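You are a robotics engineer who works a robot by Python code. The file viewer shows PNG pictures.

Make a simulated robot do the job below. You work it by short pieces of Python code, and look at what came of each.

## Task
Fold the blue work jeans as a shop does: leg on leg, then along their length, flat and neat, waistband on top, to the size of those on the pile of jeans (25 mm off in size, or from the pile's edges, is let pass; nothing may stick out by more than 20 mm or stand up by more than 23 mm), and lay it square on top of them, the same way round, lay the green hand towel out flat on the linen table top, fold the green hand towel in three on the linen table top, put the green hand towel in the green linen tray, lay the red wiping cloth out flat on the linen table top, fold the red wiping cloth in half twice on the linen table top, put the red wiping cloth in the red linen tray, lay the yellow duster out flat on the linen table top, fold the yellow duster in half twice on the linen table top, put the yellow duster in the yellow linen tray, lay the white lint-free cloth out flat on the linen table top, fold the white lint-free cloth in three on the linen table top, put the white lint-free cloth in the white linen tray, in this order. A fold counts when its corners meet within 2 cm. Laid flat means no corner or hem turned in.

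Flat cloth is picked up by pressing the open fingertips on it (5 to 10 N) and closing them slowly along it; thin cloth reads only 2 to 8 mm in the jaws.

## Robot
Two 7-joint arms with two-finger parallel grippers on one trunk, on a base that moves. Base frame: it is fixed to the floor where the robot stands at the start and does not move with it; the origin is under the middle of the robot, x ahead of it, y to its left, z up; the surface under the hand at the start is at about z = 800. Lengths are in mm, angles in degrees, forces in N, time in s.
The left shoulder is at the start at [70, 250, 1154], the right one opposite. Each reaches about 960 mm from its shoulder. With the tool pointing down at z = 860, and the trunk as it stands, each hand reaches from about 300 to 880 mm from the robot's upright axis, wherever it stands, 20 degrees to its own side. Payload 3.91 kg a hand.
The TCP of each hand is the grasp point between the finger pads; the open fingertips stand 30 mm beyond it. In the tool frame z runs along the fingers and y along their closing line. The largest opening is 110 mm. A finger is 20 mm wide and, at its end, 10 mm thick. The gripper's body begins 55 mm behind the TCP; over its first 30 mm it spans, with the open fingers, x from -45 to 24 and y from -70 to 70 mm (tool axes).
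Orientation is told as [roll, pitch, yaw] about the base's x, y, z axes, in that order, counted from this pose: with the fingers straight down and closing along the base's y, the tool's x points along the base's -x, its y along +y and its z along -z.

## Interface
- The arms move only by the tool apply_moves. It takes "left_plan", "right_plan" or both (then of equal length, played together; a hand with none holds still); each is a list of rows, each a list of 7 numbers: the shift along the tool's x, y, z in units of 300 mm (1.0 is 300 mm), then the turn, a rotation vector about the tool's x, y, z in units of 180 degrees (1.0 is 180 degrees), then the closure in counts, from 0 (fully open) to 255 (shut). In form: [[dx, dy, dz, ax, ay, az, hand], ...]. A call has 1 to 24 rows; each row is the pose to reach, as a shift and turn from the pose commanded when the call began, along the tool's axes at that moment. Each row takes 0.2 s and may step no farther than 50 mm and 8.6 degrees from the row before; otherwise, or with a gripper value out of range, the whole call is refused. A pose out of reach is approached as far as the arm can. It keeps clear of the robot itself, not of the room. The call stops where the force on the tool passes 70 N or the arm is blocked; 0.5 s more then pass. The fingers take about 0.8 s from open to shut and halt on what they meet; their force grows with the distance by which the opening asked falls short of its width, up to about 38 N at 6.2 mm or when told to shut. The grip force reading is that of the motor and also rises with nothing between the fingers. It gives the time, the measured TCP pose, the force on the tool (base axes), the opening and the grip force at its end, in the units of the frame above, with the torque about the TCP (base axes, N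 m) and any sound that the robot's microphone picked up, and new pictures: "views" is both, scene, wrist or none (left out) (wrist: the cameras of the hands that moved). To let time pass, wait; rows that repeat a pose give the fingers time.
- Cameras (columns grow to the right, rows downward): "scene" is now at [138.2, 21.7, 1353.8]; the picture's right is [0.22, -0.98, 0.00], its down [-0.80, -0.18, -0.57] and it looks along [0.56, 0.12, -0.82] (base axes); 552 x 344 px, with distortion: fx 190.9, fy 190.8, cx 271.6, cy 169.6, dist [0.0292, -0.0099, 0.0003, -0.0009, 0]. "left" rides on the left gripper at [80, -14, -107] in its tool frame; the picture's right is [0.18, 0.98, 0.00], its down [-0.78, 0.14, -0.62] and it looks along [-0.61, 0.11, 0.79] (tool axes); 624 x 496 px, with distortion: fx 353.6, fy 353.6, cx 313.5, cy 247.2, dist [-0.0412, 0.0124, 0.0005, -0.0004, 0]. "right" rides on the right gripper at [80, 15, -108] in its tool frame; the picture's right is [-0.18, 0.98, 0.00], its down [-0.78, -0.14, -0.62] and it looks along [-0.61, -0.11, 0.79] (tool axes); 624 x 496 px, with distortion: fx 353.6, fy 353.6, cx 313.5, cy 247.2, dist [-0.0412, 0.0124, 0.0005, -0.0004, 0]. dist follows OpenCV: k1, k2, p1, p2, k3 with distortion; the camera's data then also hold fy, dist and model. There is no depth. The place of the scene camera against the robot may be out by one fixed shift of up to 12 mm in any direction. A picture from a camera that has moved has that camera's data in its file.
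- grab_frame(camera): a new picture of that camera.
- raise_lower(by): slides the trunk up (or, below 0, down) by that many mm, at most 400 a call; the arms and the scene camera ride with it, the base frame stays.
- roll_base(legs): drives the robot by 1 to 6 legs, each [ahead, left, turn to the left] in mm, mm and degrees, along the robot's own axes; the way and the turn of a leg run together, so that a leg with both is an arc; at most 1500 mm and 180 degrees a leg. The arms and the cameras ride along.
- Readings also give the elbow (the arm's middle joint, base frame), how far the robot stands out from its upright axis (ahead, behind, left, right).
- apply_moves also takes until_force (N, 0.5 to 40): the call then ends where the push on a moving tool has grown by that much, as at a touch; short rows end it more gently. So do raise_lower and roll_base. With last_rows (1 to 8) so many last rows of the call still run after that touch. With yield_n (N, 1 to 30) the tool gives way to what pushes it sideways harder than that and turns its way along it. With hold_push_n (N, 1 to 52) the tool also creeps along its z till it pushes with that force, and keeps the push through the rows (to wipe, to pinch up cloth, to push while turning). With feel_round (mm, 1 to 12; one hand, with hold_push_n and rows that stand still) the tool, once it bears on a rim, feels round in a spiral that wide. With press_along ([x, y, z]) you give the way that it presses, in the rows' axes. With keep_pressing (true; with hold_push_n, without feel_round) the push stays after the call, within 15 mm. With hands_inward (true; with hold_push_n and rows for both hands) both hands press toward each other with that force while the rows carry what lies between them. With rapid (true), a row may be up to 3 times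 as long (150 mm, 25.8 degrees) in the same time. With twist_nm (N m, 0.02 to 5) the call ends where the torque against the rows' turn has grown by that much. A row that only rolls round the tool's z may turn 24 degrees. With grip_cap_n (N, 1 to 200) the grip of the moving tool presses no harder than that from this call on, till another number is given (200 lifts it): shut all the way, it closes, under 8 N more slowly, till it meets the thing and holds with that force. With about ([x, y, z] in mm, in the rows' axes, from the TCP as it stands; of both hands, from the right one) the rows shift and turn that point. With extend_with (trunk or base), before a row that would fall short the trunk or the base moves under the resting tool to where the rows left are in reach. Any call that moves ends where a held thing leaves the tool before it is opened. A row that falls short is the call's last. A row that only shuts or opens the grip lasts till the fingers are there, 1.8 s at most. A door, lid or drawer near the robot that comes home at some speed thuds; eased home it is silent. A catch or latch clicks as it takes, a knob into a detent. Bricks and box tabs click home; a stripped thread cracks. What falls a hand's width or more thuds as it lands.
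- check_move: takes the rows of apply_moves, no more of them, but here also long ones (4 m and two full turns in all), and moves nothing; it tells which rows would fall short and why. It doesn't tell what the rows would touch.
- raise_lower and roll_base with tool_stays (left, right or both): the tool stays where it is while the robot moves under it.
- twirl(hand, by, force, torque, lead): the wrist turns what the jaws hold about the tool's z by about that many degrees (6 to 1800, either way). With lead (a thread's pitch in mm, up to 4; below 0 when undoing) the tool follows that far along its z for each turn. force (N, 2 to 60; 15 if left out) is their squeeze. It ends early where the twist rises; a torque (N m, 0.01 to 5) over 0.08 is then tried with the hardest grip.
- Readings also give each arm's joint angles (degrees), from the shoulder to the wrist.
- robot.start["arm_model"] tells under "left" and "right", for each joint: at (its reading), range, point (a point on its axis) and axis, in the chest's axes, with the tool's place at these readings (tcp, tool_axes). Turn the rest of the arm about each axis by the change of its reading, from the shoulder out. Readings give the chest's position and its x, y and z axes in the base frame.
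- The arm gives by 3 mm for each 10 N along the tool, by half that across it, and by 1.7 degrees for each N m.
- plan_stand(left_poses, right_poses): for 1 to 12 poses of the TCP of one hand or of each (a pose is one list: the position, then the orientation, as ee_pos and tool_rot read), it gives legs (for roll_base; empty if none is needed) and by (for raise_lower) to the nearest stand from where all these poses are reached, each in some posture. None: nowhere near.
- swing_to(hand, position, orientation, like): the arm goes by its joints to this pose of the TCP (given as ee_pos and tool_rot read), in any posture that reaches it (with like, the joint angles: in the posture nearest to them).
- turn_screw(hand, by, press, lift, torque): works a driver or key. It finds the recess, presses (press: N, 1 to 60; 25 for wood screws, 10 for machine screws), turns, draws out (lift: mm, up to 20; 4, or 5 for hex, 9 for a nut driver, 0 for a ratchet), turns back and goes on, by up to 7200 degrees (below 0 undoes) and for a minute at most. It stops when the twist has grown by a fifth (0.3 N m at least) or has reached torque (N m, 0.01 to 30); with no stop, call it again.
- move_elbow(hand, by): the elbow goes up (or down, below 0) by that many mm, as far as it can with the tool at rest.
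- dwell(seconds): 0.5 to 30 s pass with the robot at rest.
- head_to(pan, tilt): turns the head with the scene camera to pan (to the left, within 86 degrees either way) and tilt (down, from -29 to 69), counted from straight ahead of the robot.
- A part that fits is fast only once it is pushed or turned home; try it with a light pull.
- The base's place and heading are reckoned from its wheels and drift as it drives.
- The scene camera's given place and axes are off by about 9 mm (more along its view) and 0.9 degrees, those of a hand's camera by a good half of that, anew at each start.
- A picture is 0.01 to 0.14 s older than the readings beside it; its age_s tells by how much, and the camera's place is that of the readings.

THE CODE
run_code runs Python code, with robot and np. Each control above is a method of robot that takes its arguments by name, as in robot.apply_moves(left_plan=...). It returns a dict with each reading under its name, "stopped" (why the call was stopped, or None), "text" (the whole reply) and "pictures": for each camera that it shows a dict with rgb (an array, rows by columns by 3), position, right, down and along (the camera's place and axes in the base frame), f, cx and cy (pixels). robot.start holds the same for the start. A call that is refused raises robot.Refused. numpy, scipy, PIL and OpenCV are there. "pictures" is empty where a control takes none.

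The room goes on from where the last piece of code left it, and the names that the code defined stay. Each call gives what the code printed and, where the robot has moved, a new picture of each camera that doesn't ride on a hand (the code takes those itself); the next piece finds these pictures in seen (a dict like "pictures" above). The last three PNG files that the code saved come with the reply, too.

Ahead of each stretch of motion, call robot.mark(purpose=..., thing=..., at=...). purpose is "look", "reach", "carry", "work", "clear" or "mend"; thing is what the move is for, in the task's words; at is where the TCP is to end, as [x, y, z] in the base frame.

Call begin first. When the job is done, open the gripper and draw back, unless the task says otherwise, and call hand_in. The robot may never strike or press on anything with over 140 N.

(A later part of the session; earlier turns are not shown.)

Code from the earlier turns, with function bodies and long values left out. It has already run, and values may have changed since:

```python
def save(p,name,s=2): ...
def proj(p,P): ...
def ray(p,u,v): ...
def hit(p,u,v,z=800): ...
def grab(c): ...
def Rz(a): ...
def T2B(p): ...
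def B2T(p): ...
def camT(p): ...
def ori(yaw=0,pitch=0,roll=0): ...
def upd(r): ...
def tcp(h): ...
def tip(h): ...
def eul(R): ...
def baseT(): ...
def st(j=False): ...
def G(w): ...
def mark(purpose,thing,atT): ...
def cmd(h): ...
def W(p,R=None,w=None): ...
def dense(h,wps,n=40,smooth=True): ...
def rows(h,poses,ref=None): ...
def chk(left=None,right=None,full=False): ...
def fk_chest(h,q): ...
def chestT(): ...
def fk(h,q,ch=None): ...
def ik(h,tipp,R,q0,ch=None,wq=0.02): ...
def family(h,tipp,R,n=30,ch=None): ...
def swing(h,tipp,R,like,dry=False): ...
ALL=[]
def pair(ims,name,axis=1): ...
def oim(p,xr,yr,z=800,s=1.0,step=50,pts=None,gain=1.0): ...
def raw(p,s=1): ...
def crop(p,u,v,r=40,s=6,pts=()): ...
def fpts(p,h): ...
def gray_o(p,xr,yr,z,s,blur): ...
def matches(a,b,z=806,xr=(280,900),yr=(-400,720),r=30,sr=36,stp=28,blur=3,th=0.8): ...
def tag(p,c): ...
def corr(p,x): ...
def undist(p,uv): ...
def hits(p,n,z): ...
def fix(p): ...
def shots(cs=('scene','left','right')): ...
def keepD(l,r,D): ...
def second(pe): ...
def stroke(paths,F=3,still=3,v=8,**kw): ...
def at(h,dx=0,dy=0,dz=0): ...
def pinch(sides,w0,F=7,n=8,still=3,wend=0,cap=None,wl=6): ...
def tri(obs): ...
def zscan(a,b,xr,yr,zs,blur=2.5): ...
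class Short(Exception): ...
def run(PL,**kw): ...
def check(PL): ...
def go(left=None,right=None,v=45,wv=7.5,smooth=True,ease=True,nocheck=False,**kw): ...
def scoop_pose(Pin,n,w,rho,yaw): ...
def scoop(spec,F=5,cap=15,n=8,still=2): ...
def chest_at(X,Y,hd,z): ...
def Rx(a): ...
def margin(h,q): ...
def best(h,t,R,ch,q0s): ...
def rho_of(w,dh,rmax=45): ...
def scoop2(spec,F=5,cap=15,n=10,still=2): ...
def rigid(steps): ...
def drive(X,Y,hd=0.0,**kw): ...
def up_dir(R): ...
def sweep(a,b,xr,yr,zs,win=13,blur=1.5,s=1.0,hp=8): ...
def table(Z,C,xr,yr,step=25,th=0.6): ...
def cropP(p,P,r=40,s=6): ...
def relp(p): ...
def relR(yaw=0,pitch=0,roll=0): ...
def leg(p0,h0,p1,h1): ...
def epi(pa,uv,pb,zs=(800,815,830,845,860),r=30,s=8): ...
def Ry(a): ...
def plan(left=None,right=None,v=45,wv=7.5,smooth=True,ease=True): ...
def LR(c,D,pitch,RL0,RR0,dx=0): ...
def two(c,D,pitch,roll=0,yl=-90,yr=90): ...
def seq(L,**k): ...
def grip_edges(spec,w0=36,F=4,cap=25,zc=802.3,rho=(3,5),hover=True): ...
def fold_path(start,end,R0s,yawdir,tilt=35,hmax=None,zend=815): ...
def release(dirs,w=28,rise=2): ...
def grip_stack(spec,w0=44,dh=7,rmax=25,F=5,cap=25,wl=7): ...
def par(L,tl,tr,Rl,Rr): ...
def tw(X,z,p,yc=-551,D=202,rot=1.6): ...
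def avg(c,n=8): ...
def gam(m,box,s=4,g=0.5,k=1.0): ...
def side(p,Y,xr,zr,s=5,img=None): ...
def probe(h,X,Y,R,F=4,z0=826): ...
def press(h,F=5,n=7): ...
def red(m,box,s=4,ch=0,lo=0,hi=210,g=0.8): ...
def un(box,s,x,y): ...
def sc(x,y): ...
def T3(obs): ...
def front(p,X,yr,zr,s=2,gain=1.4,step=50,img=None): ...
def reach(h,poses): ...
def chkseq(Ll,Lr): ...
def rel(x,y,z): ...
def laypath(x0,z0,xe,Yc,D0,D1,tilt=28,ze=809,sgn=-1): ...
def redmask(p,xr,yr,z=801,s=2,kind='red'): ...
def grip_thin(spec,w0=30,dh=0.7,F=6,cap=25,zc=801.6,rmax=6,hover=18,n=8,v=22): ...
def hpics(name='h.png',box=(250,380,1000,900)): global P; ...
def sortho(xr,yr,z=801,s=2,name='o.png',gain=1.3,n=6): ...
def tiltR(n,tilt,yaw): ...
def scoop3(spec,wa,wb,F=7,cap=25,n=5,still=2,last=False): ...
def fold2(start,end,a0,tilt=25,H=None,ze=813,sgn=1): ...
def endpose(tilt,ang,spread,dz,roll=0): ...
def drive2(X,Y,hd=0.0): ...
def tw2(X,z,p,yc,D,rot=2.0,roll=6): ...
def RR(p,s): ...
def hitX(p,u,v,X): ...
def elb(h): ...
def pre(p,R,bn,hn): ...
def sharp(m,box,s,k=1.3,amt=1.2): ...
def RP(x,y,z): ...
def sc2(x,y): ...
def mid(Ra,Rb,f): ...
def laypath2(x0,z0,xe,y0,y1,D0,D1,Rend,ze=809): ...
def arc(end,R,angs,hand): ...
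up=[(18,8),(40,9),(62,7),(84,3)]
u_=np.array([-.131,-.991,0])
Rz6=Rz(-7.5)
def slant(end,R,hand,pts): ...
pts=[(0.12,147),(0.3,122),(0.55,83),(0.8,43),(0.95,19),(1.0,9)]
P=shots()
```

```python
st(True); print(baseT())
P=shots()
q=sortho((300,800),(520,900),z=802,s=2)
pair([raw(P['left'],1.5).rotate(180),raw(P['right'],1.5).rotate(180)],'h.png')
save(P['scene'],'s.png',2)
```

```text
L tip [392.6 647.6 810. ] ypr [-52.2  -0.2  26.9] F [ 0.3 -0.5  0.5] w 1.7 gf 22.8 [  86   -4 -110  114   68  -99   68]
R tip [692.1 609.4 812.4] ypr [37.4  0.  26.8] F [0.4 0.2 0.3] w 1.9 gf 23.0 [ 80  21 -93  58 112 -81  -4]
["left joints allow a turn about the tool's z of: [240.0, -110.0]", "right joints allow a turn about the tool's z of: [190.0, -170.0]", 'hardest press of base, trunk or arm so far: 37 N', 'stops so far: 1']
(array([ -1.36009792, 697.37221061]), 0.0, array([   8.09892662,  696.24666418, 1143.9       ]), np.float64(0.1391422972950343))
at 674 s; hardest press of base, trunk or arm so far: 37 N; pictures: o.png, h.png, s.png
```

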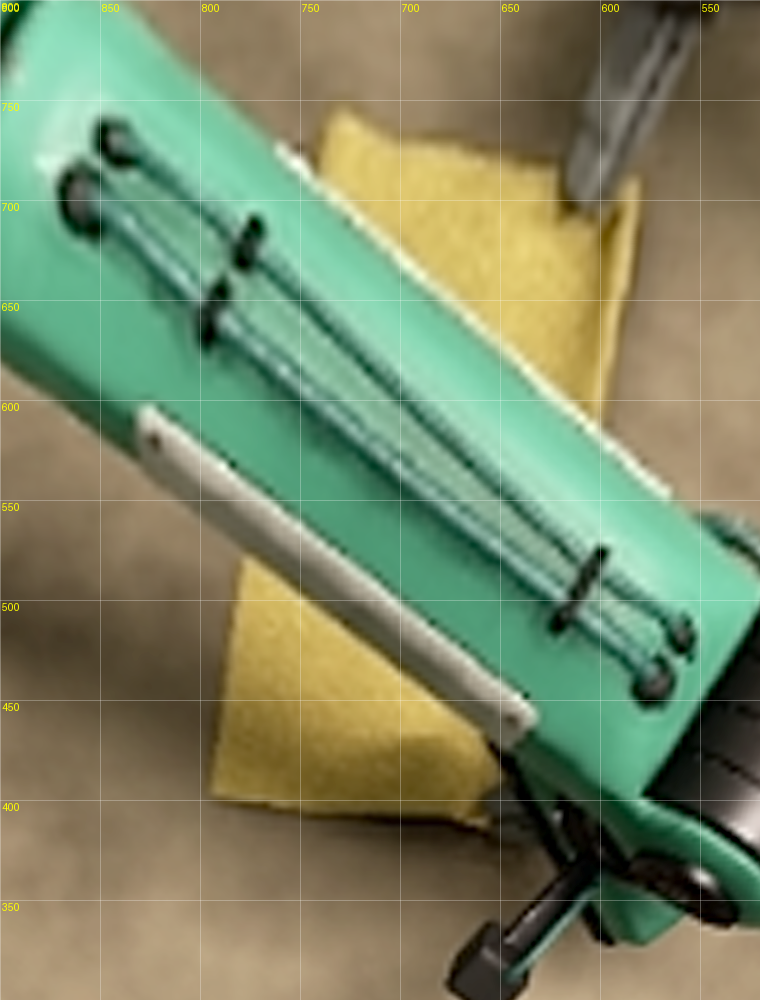

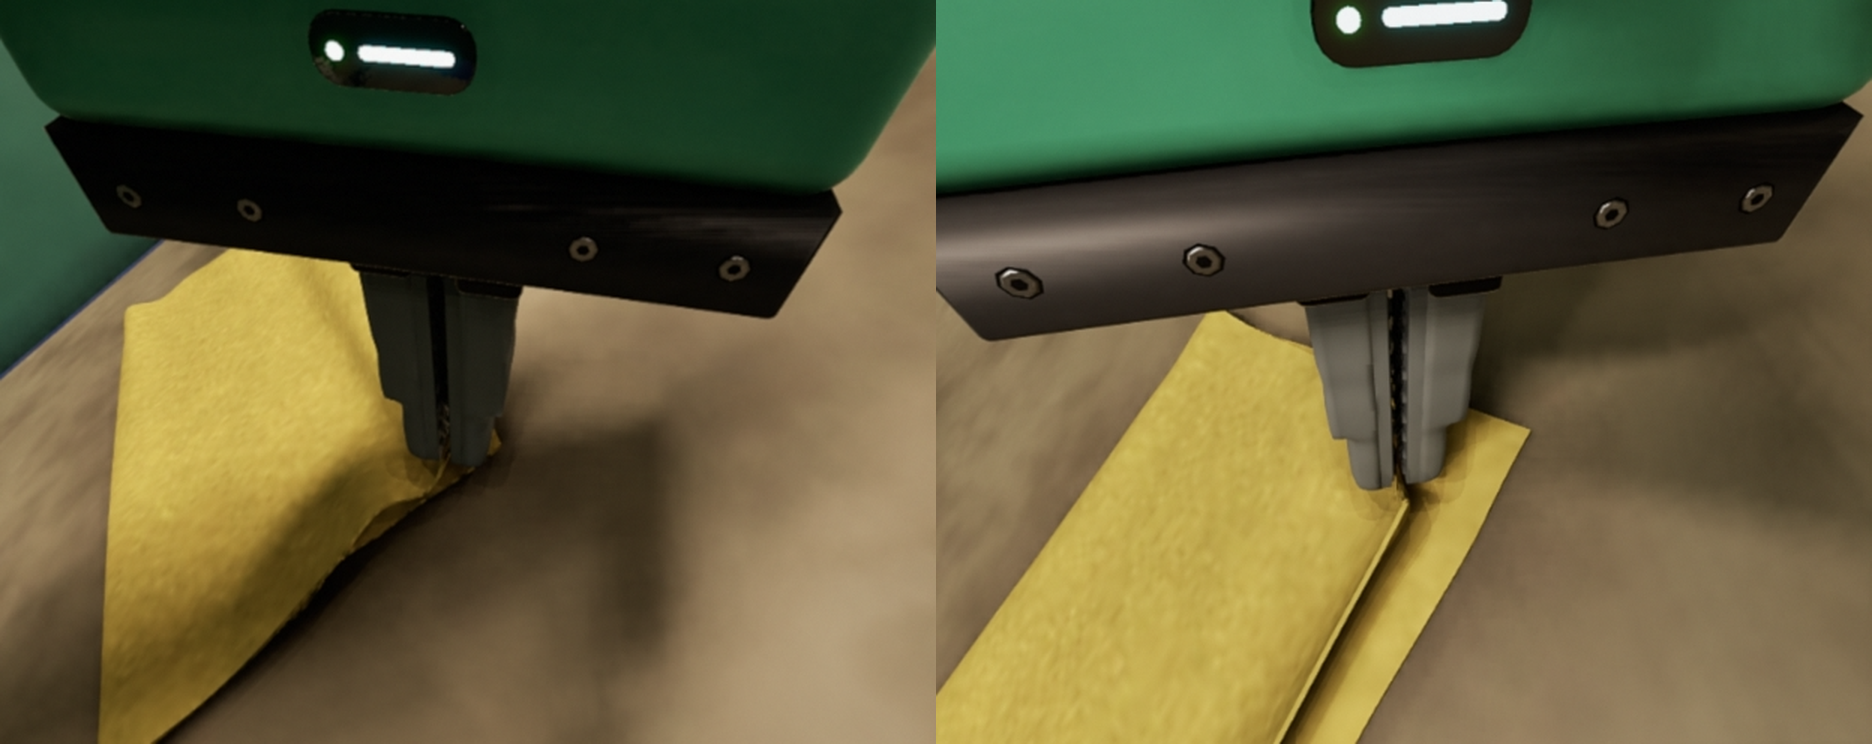

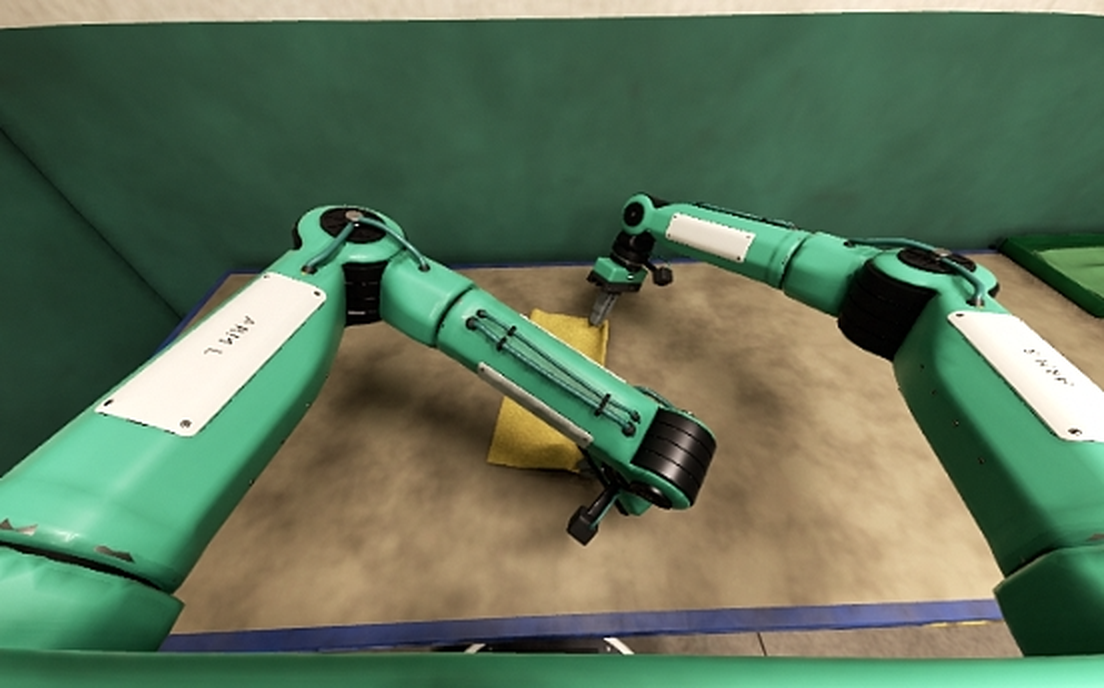

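```python
dl=np.array([-0.79,-0.62]); dr=np.array([0.6,-0.8])
mark('clear','yellow duster',[680,590,900])
release({'left':dl,'right':dr},w=26,rise=1)
st()
hpics()
```

```text
L tip [385.4 642.  815.7] ypr [-52.4  -0.1  27. ] F [0.7 0.7 0.7] w 25.7 gf 0.0 
R tip [696.2 602.2 818. ] ypr [37.4  0.  26.9] F [ 0.2 -0.2 -0.1] w 26.0 gf 0.0 
["left joints allow a turn about the tool's z of: [240.0, -110.0]", "right joints allow a turn about the tool's z of: [190.0, -160.0]", 'hardest press of base, trunk or arm so far: 37 N', 'stops so far: 1']
at 675 s; hardest press of base, trunk or arm so far: 37 N; pictures: scene, h.png
```

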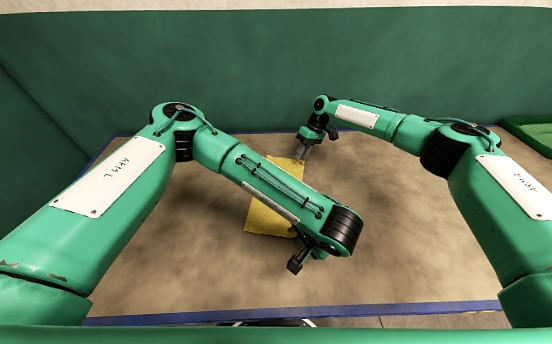

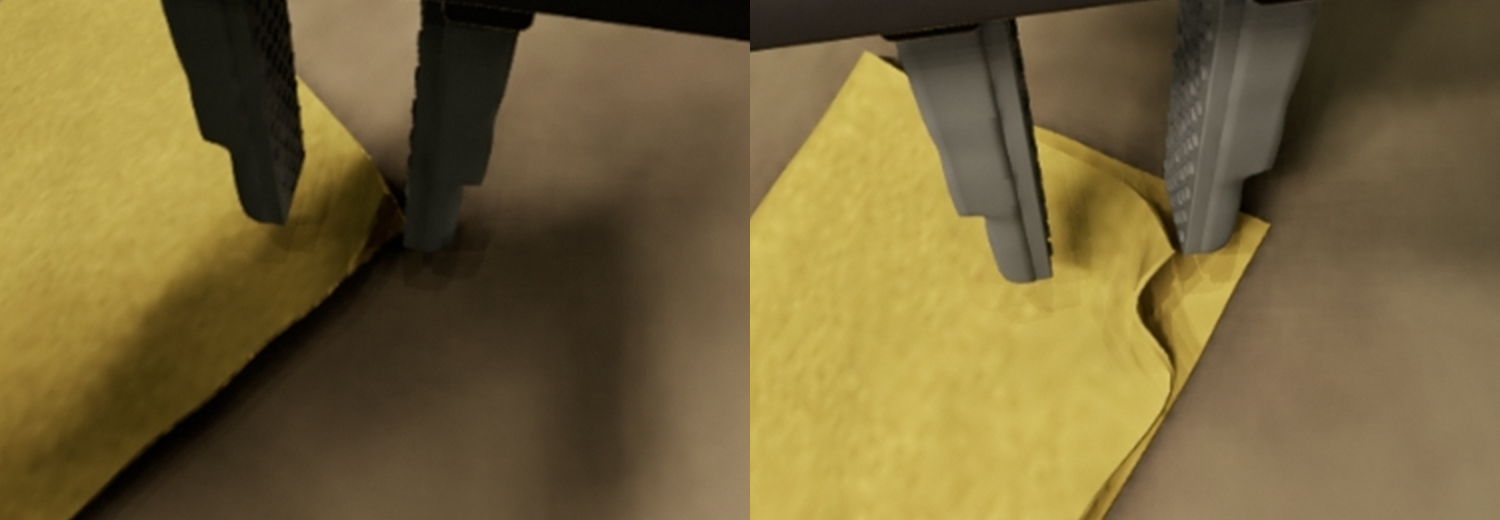

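```python
tl=at('left'); tr=at('right')
Ll=[W(tl+np.r_[dl*10,6],None,30),W(tl+np.r_[dl*16,30],None,36),W([370,660,880],ori(-70,0,10),44)]
Lr=[W(tr+np.r_[dr*10,4],None,30),W(tr+np.r_[dr*18,26],None,36),W([690,580,880],ori(50,0,10),44)]
go(Ll,Lr,v=22)
st(True)
P=shots()
pair([raw(P['left'],1.5).rotate(180),raw(P['right'],1.5).rotate(180)],'h.png')
pair([oim(P['left'],(340,520),(590,830),802,3,step=20),oim(P['right'],(600,780),(540,780),802,3,step=20)],'o.png')
```

```text
L tip [371.  660.8 881.6] ypr [-70.1  -0.1  10. ] F [-0.9 -0.2  0.1] w 44.1 gf 0.1 [  92    8 -100  124   79  -88   46]
R tip [690.8 579.6 879.2] ypr [50.2 -0.1 10.1] F [-0.8  0.7 -0.2] w 44.3 gf 0.0 [ 90  24 -97  70 102 -84  -5]
["left joints allow a turn about the tool's z of: [220.0, -130.0]", "right joints allow a turn about the tool's z of: [180.0, -160.0]", 'hardest press of base, trunk or arm so far: 37 N', 'stops so far: 1']
at 677 s; hardest press of base, trunk or arm so far: 37 N; pictures: scene, h.png, o.png
```

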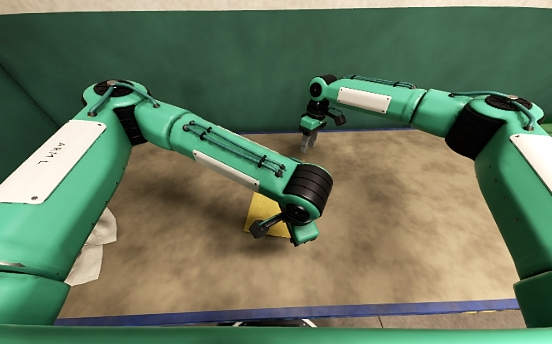

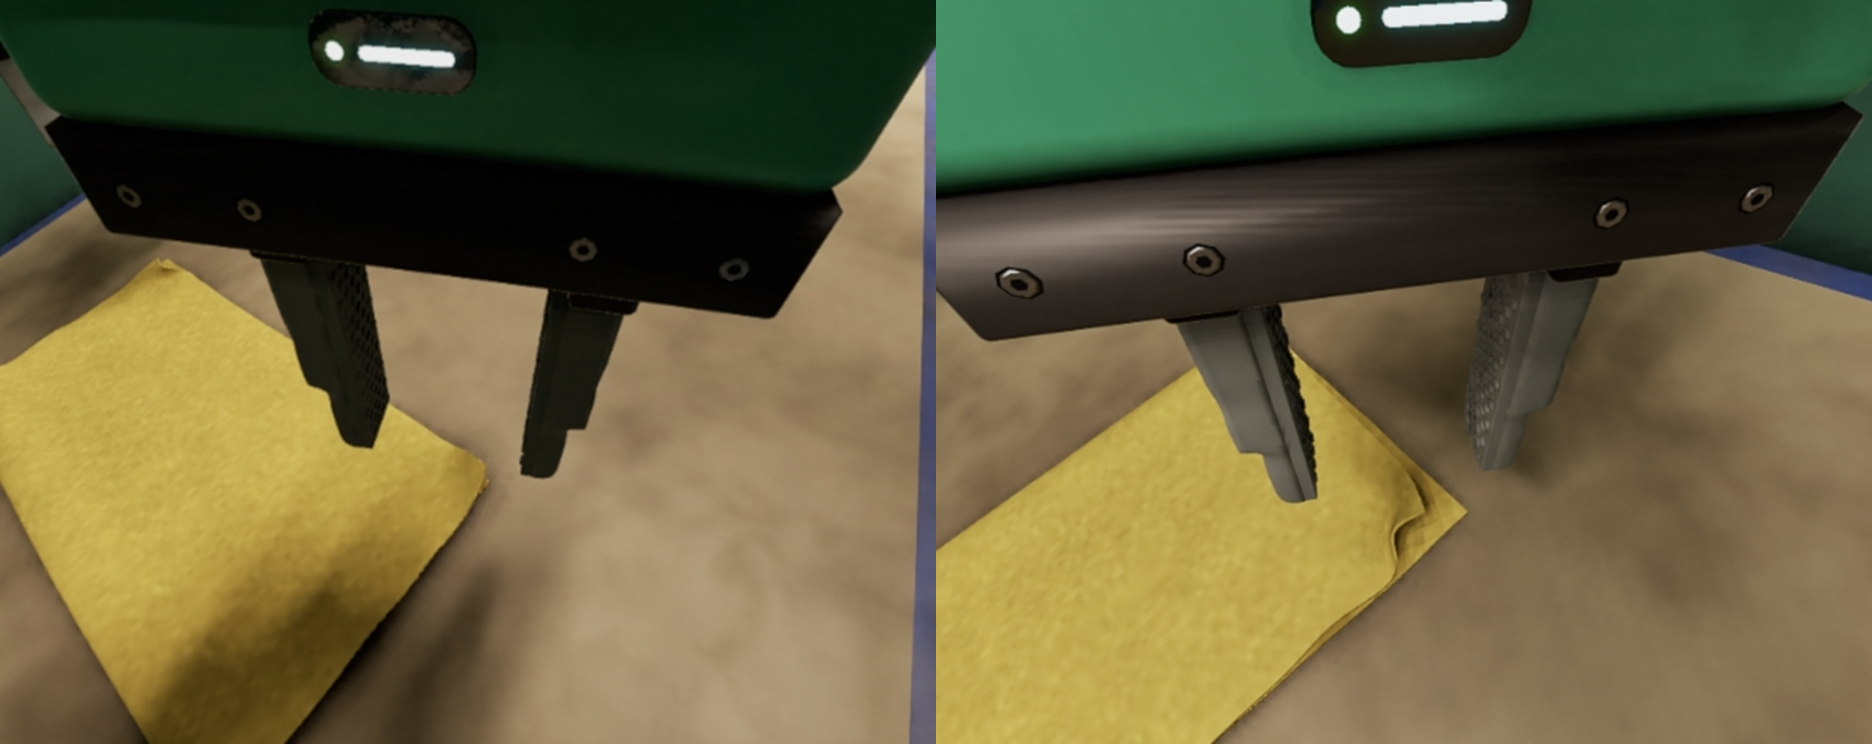

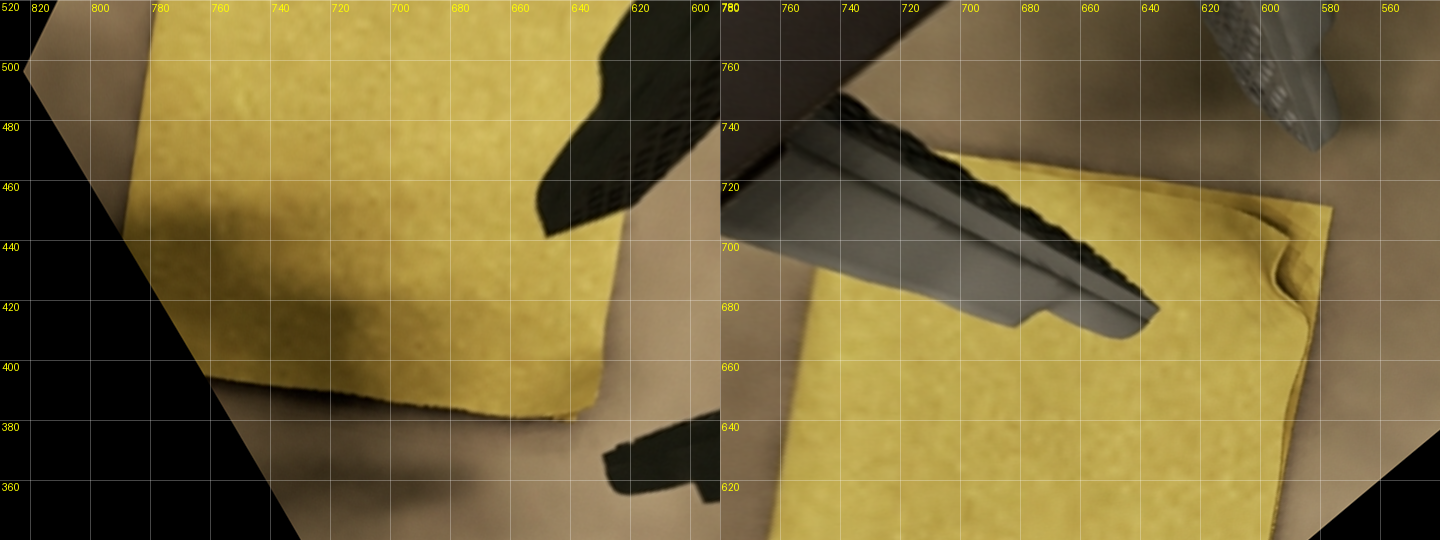

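```python
ml=avg('left',8); mr=avg('right',8)
bl=(250,260,370,380); br=(260,260,380,420)
pair([gam(ml,bl,6,0.6,1.2),gam(mr,br,6,0.8,1.0)],'z.png')
Pprev=ALL[-4:-3]
print([ (p['cam'],np.round(p['position'])) for p in ALL[-9:]])
```

```text
[('left', array([284., 666., 925.])), ('right', array([658., 521., 939.])), ('scene', array([ 155.,  696., 1357.])), ('scene', array([ 155.,  696., 1357.])), ('left', array([278., 661., 933.])), ('right', array([663., 515., 948.])), ('scene', array([ 155.,  696., 1358.])), ('left', array([ 306.,  724., 1013.])), ('right', array([ 648.,  511., 1019.]))]
at 677 s; hardest press of base, trunk or arm so far: 37 N; pictures: z.png
```

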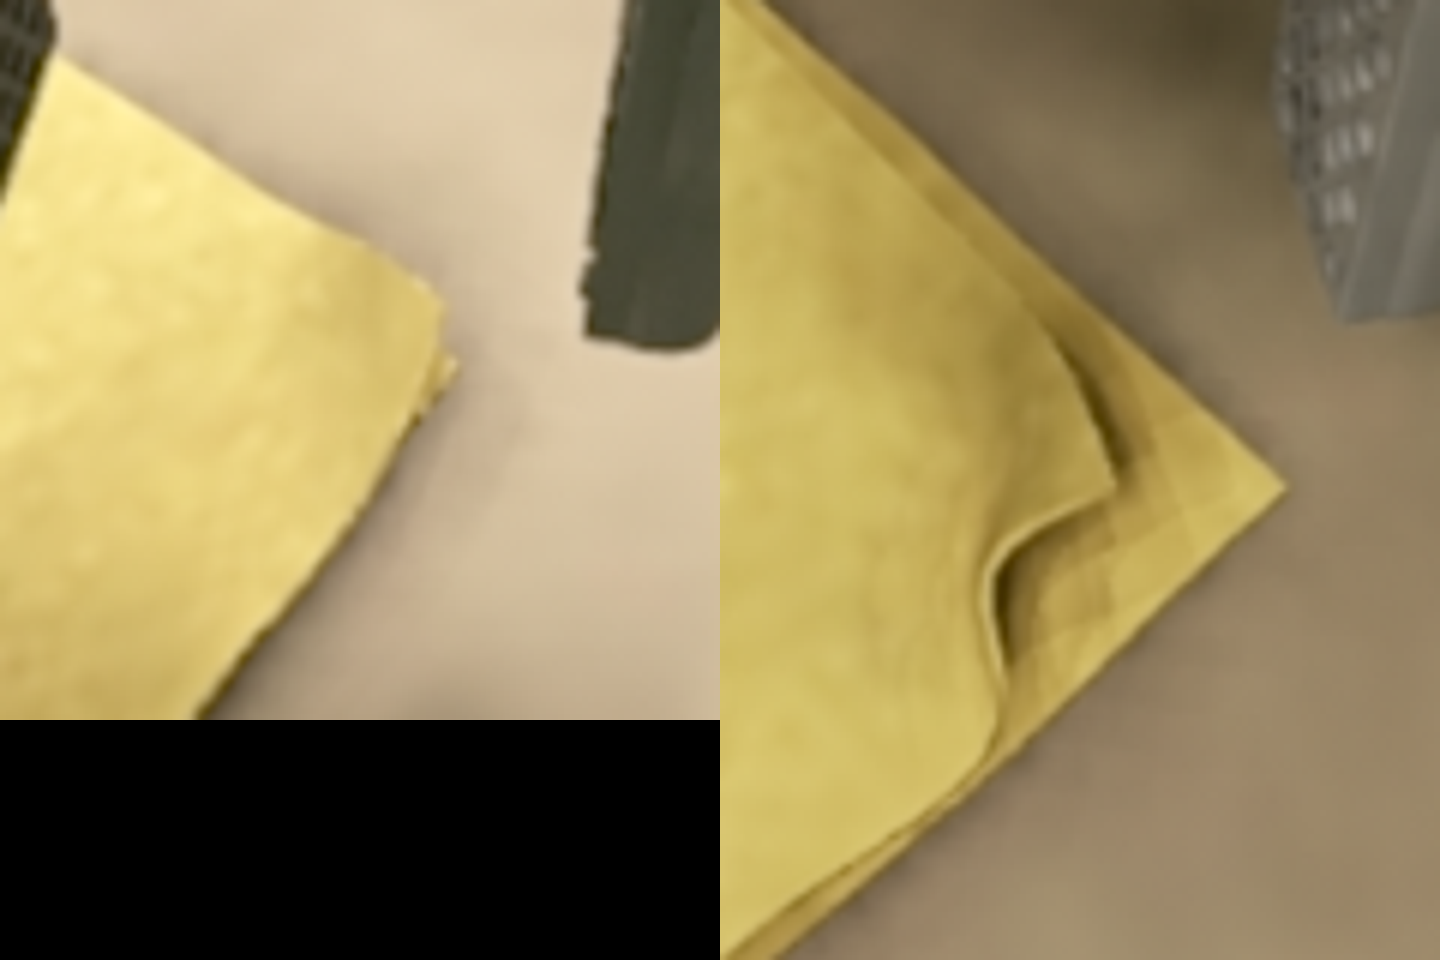

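```python
b2=(75,150,145,210)
pair([gam(ml,b2,12,0.7,1.3)],'z.png')
for nm,(x,y) in {'tip':(1113-720,487),'apexR':(987-720,590),'apexF':(1070-720,375),'low':(1286-720,487),'baseR':(995-720,740)}.items():
    u,v=un(br,6,x,y); print(nm,[np.round(hit(P['right'],u,v,z)[:2],1) for z in (802,808,814)], np.round(np.array(proj(P['left'],hit(P['right'],u,v,802))).ravel(),1))
pa=ALL[-4]
def un2(x,y): return (624-1-((250+x+.5)/2-.5),496-1-((380+y+.5)/2-.5))
print(T3([(pa,*un2(1178-750,252)),(P['right'],*un(br,6,1113-720,487))]))
print(T3([(pa,*un2(1138-750,300)),(P['right'],*un(br,6,987-720,590))]))
print(T3([(pa,*un2(1270-750,224)),(P['right'],*un(br,6,1286-720,487))]))
side(P['left'],590,(660,730),(790,830),10,ml).save('s1.png')
front(P['left'],695,(560,640),(790,830),10,img=ml,step=10).save('s2.png')
```

```text
tip [array([700.3, 590.4]), array([699. , 588.3]), array([697.7, 586.1])] [518.  317.3]
apexR [array([684. , 594.2]), array([683.1, 591.9]), array([682.2, 589.7])] [512.3 312.2]
apexF [array([707.5, 602.1]), array([706. , 599.6]), array([704.4, 597.2])] [529.5 312.3]
low [array([710.8, 575.8]), array([709.2, 574. ]), array([707.6, 572.3])] [513.4 326.7]
baseR [array([672.9, 583.8]), array([672.4, 581.8]), array([671.8, 579.8])] [499.4 315.9]
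(array([692.9, 582.8, 822.5]), [array([-1.7,  6.9]), array([ 2.7, -4.3])])
(array([679.2, 584.8, 826.3]), [array([-0.7,  3.4]), array([ 1.2, -2.2])])
(array([713.6, 581.2, 784.5]), [array([-1.8,  3.3]), array([ 2. , -1.9])])
at 677 s; hardest press of base, trunk or arm so far: 37 N; pictures: z.png, s1.png, s2.png
```

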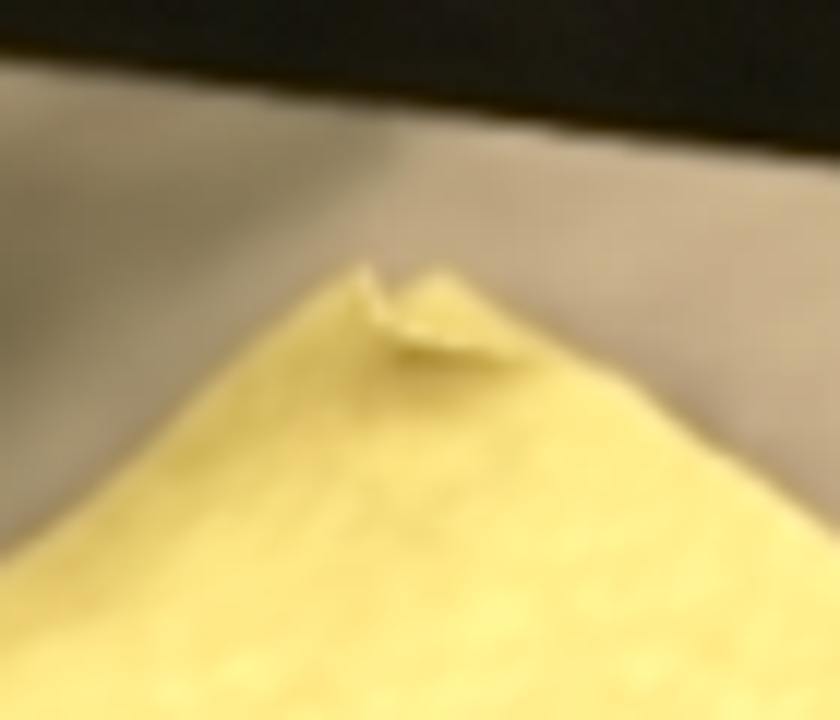

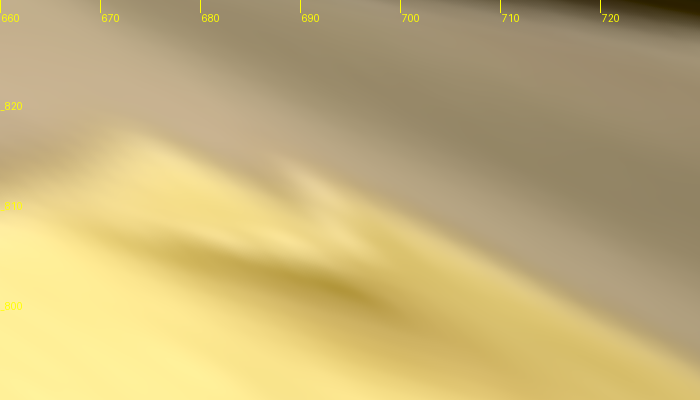

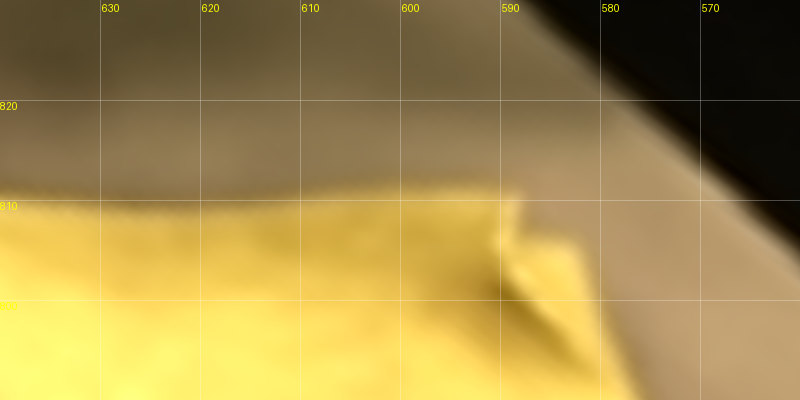

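```python
print(T3([(P['left'],*un(b2,12,365,265)),(P['right'],*un(br,6,1113-720,487))]))
print(T3([(P['left'],*un(b2,12,443,268)),(P['right'],*un(br,6,1286-720,487))]))
print(T3([(P['left'],*un(b2,12,390,335)),(P['right'],*un(br,6,987-720,590))]))
pair([oim(P['left'],(350,780),(560,830),802,2,step=20),oim(P['right'],(350,780),(560,830),802,2,step=20)],'o.png')
```

```text
(array([698.4, 587.4, 809. ]), [array([0.5, 0. ]), array([-0.4, -0.8])])
(array([711.8, 576.6, 797.1]), [array([ 0.6, -0. ]), array([-0.4, -0.9])])
(array([683.7, 592.8, 808.9]), [array([-1.3,  0.2]), array([0.8, 2.1])])
at 677 s; hardest press of base, trunk or arm so far: 37 N; pictures: o.png
```

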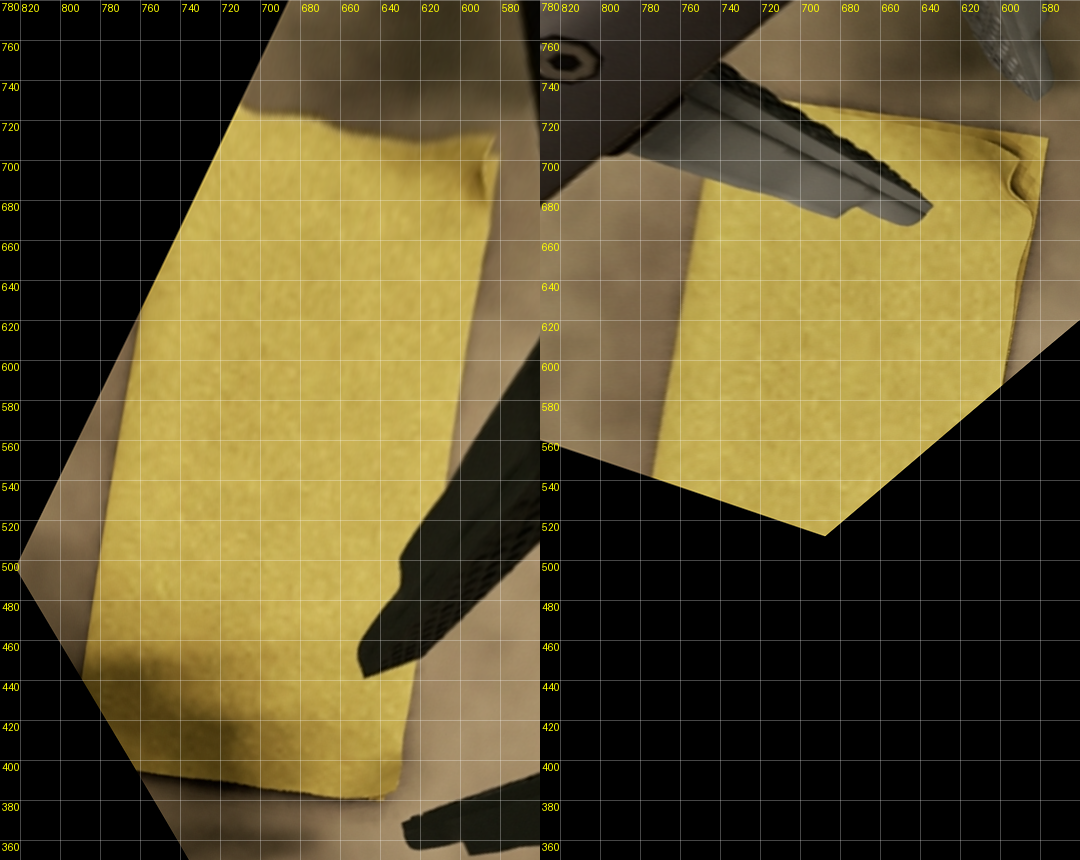

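```python
mark('work','yellow duster',[691,591,832])
Lr=[W([672,612,850],ori(55,0,4),8),W([669,620,818],ori(58,0,0),0),W([677,609,807],ori(58),0),W([691,591,805],ori(58),0)]
Ll=[W([378,720,885],ori(-90,0,4),44),W([390,770,878],ori(-112,0,0),46),W([396,786,866],ori(-124),46),W([398,790,855],ori(-130),46)]
go(Ll,Lr,v=25)
press('right',F=5,n=6)
hpics()
```

```text
right tip [691.7  591.62 803.4 ] F [-0.1 -0.9  4.8]
L tip [396.2 789.  854.8] ypr [-129.7   -0.2   -0.4] F [-0.4 -0.   0.8] w 45.9 gf 0.0 
R tip [691.7 591.6 803.4] ypr [58.1  0.   0.2] F [-0.3 -0.9  4.8] w 0.3 gf 0.1 
["right joints allow a turn about the tool's z of: [170.0, -160.0]", 'hardest press of base, trunk or arm so far: 37 N', 'stops so far: 1']
at 681 s; hardest press of base, trunk or arm so far: 37 N; pictures: scene, h.png
```

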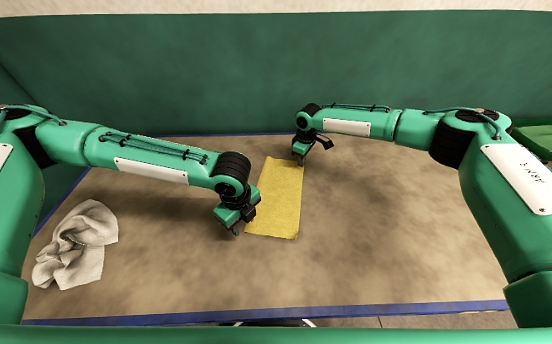

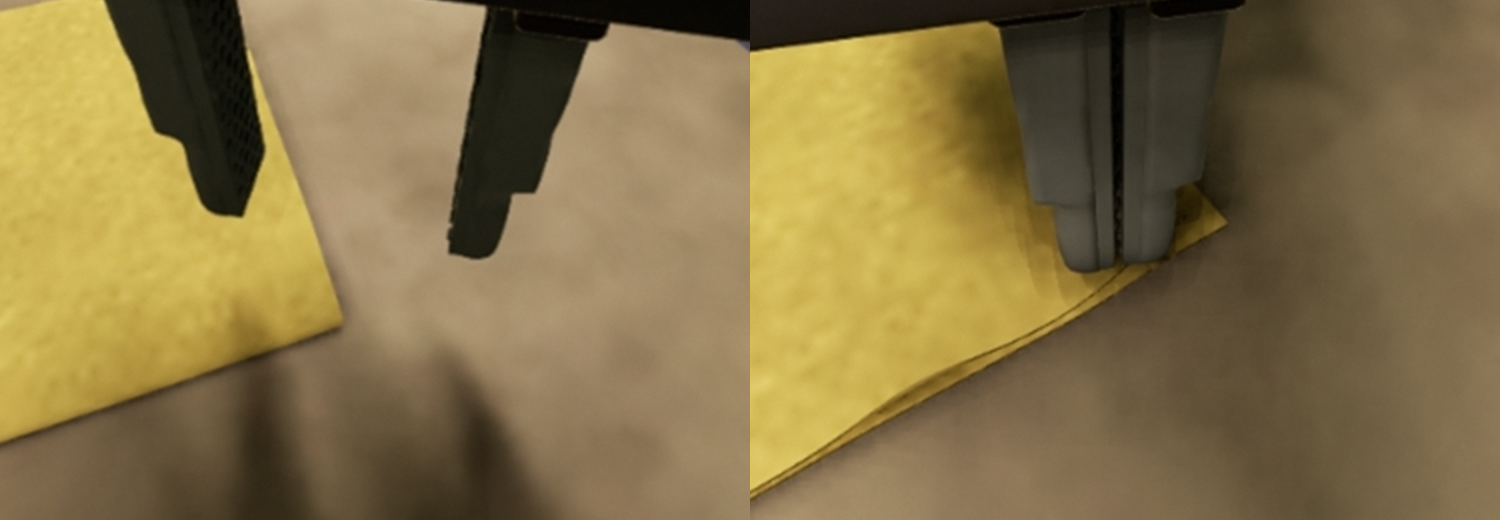

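```python
mark('reach','yellow duster',[385,635,885])
go(None,[W([691,591,820],None,0),W([668,592,860],ori(66),20)],v=30)
P=shots(); PF=P['right']
oim(P['right'],(640,770),(550,760),802,5,step=20).save('o.png')
oim(P['left'],(360,480),(700,830),802,5,step=20).save('o2.png')
```

```text
at 683 s; hardest press of base, trunk or arm so far: 37 N; pictures: scene, o.png, o2.png
```

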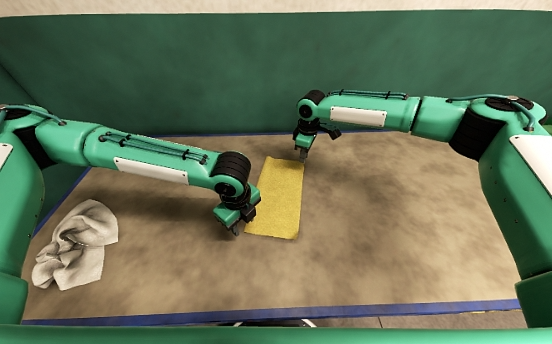

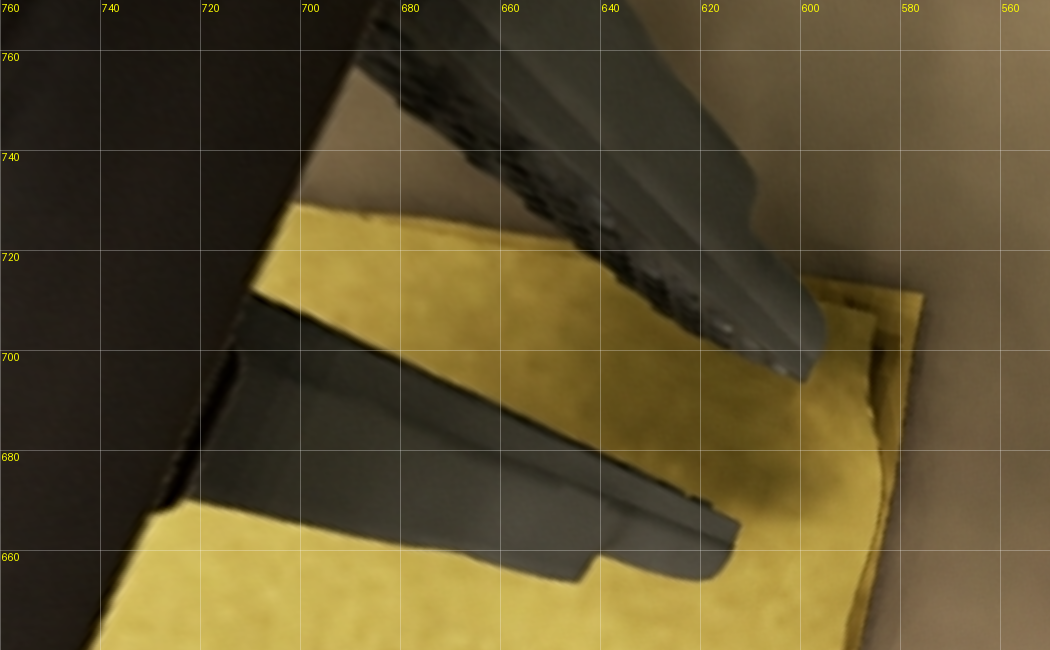

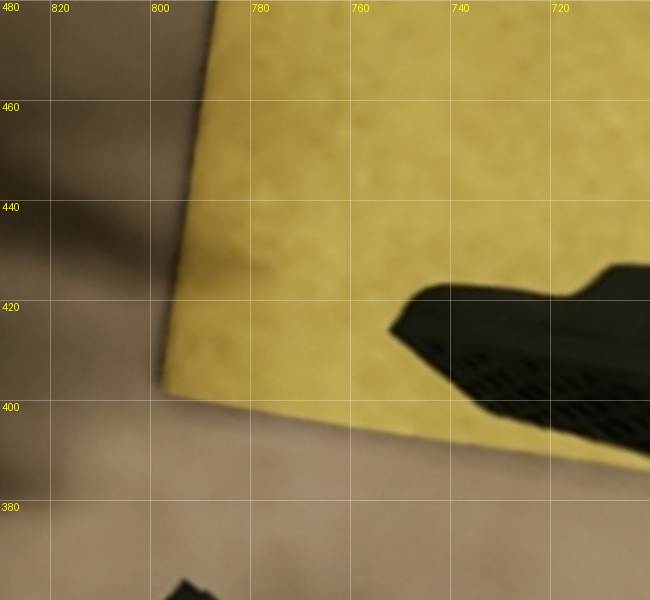

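```python
go(None,[W([530,605,880],ori(88),40),W([400,625,865],ori(108),46),W([385,630,850],ori(110),46)],v=42)
st(True)
P=shots()
mr=avg('right',6); q=dict(P['right']); q['rgb']=mr.astype(np.uint8)
oim(q,(350,470),(590,720),802,6,step=10,gain=1.3).save('o.png')
pair([raw(P['left'],1.5).rotate(180),raw(P['right'],1.5).rotate(180)],'h.png')
```

```text
L tip [396.6 788.8 855.2] ypr [-129.7   -0.2   -0.4] F [0.4 0.  0.4] w 45.9 gf 0.2 [  90   33 -104  129   81  -79  -33]
R tip [384.4 628.9 850. ] ypr [ 1.099e+02 -1.000e-01  7.000e-01] F [-0.1 -0.4  0.3] w 46.3 gf 0.0 [  90   29 -106  129   80  -78   -9]
["right joints allow a turn about the tool's z of: [180.0, -160.0]", 'hardest press of base, trunk or arm so far: 37 N', 'stops so far: 1']
at 686 s; hardest press of base, trunk or arm so far: 37 N; pictures: scene, o.png, h.png
```

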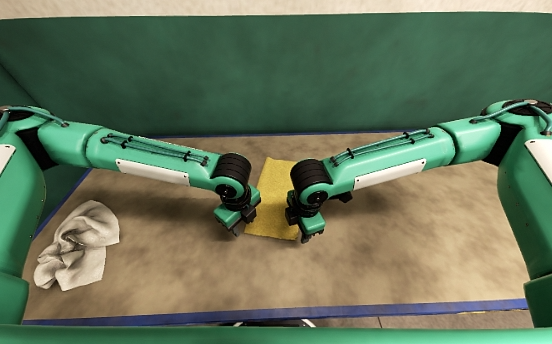

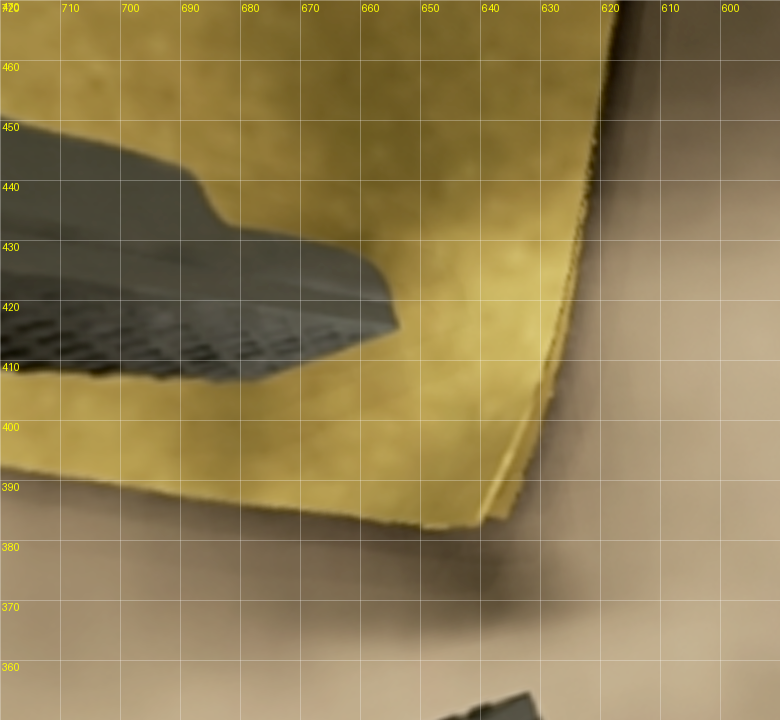

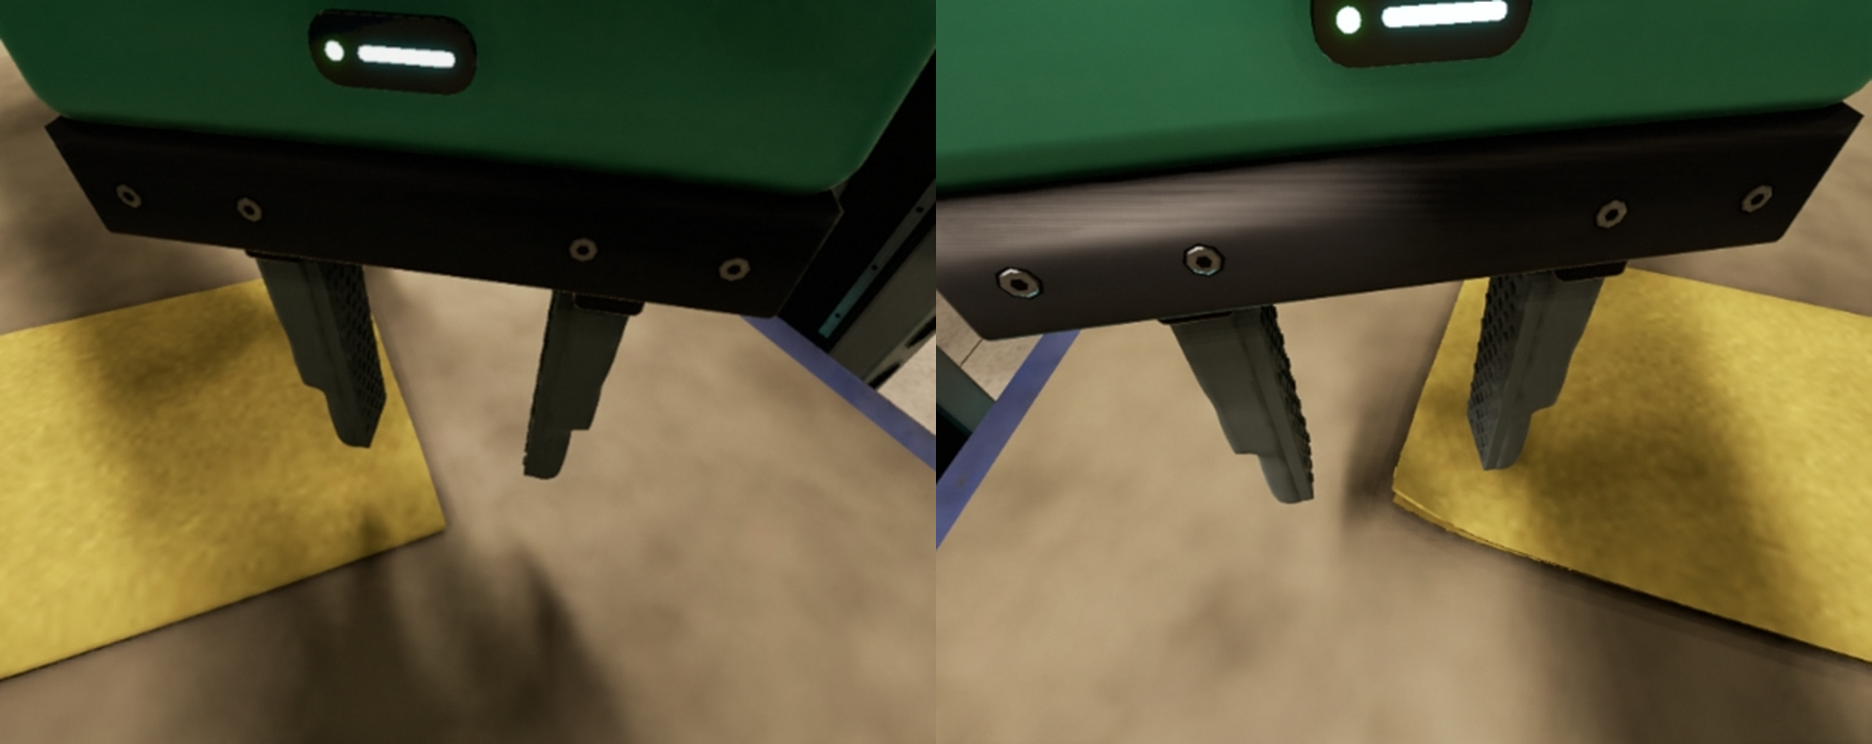

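```python
nL=np.array([-0.766,0.643]); nR=np.array([-0.94,-0.342])
CL=np.array([401.5,797.5]); CR=np.array([383,634.])
w0=46; dh=1.6
PinL=np.r_[CL-33*nL,805]; PinR=np.r_[CR-34*nR,805]
tL,RL=scoop_pose(PinL,nL,w0,rho_of(w0,dh),-130); tR,RR=scoop_pose(PinR,nR,w0,rho_of(w0,dh),110)
print(tL,tR)
mark('reach','yellow duster',tR+[0,0,30])
go([W(tL+[0,0,15],RL,w0),W(tL,RL,w0)],[W(tR+[0,0,15],RR,w0),W(tR,RR,w0)],v=22)
spec={'left':(nL,dh,14,-130),'right':(nR,dh,14,110)}
scoop3(spec,w0,0,F=6.5,n=7,still=4,last=True)
st(True); hpics()
```

```text
[409.17014657 791.06148271 804.29230769] [393.35632812 637.76794066 804.29230769]
L tip [425.6 777.7 801.6] ypr [-130.2   -0.2   10.4] F [0.1 1.6 8.3] w 1.9 gf 35.2 [  83   35 -107  127   63  -71  -33]
R tip [413.  645.2 801.7] ypr [109.9   0.  -10.2] F [-0.7  0.   5.3] w 2.0 gf 34.4 [  85   28 -110  127   62  -74   -4]
["left joints allow a turn about the tool's z of: [160.0, -240.0]", "right joints allow a turn about the tool's z of: [210.0, -190.0]", 'hardest press of base, trunk or arm so far: 37 N', 'stops so far: 1']
at 690 s; hardest press of base, trunk or arm so far: 37 N; pictures: scene, h.png
```

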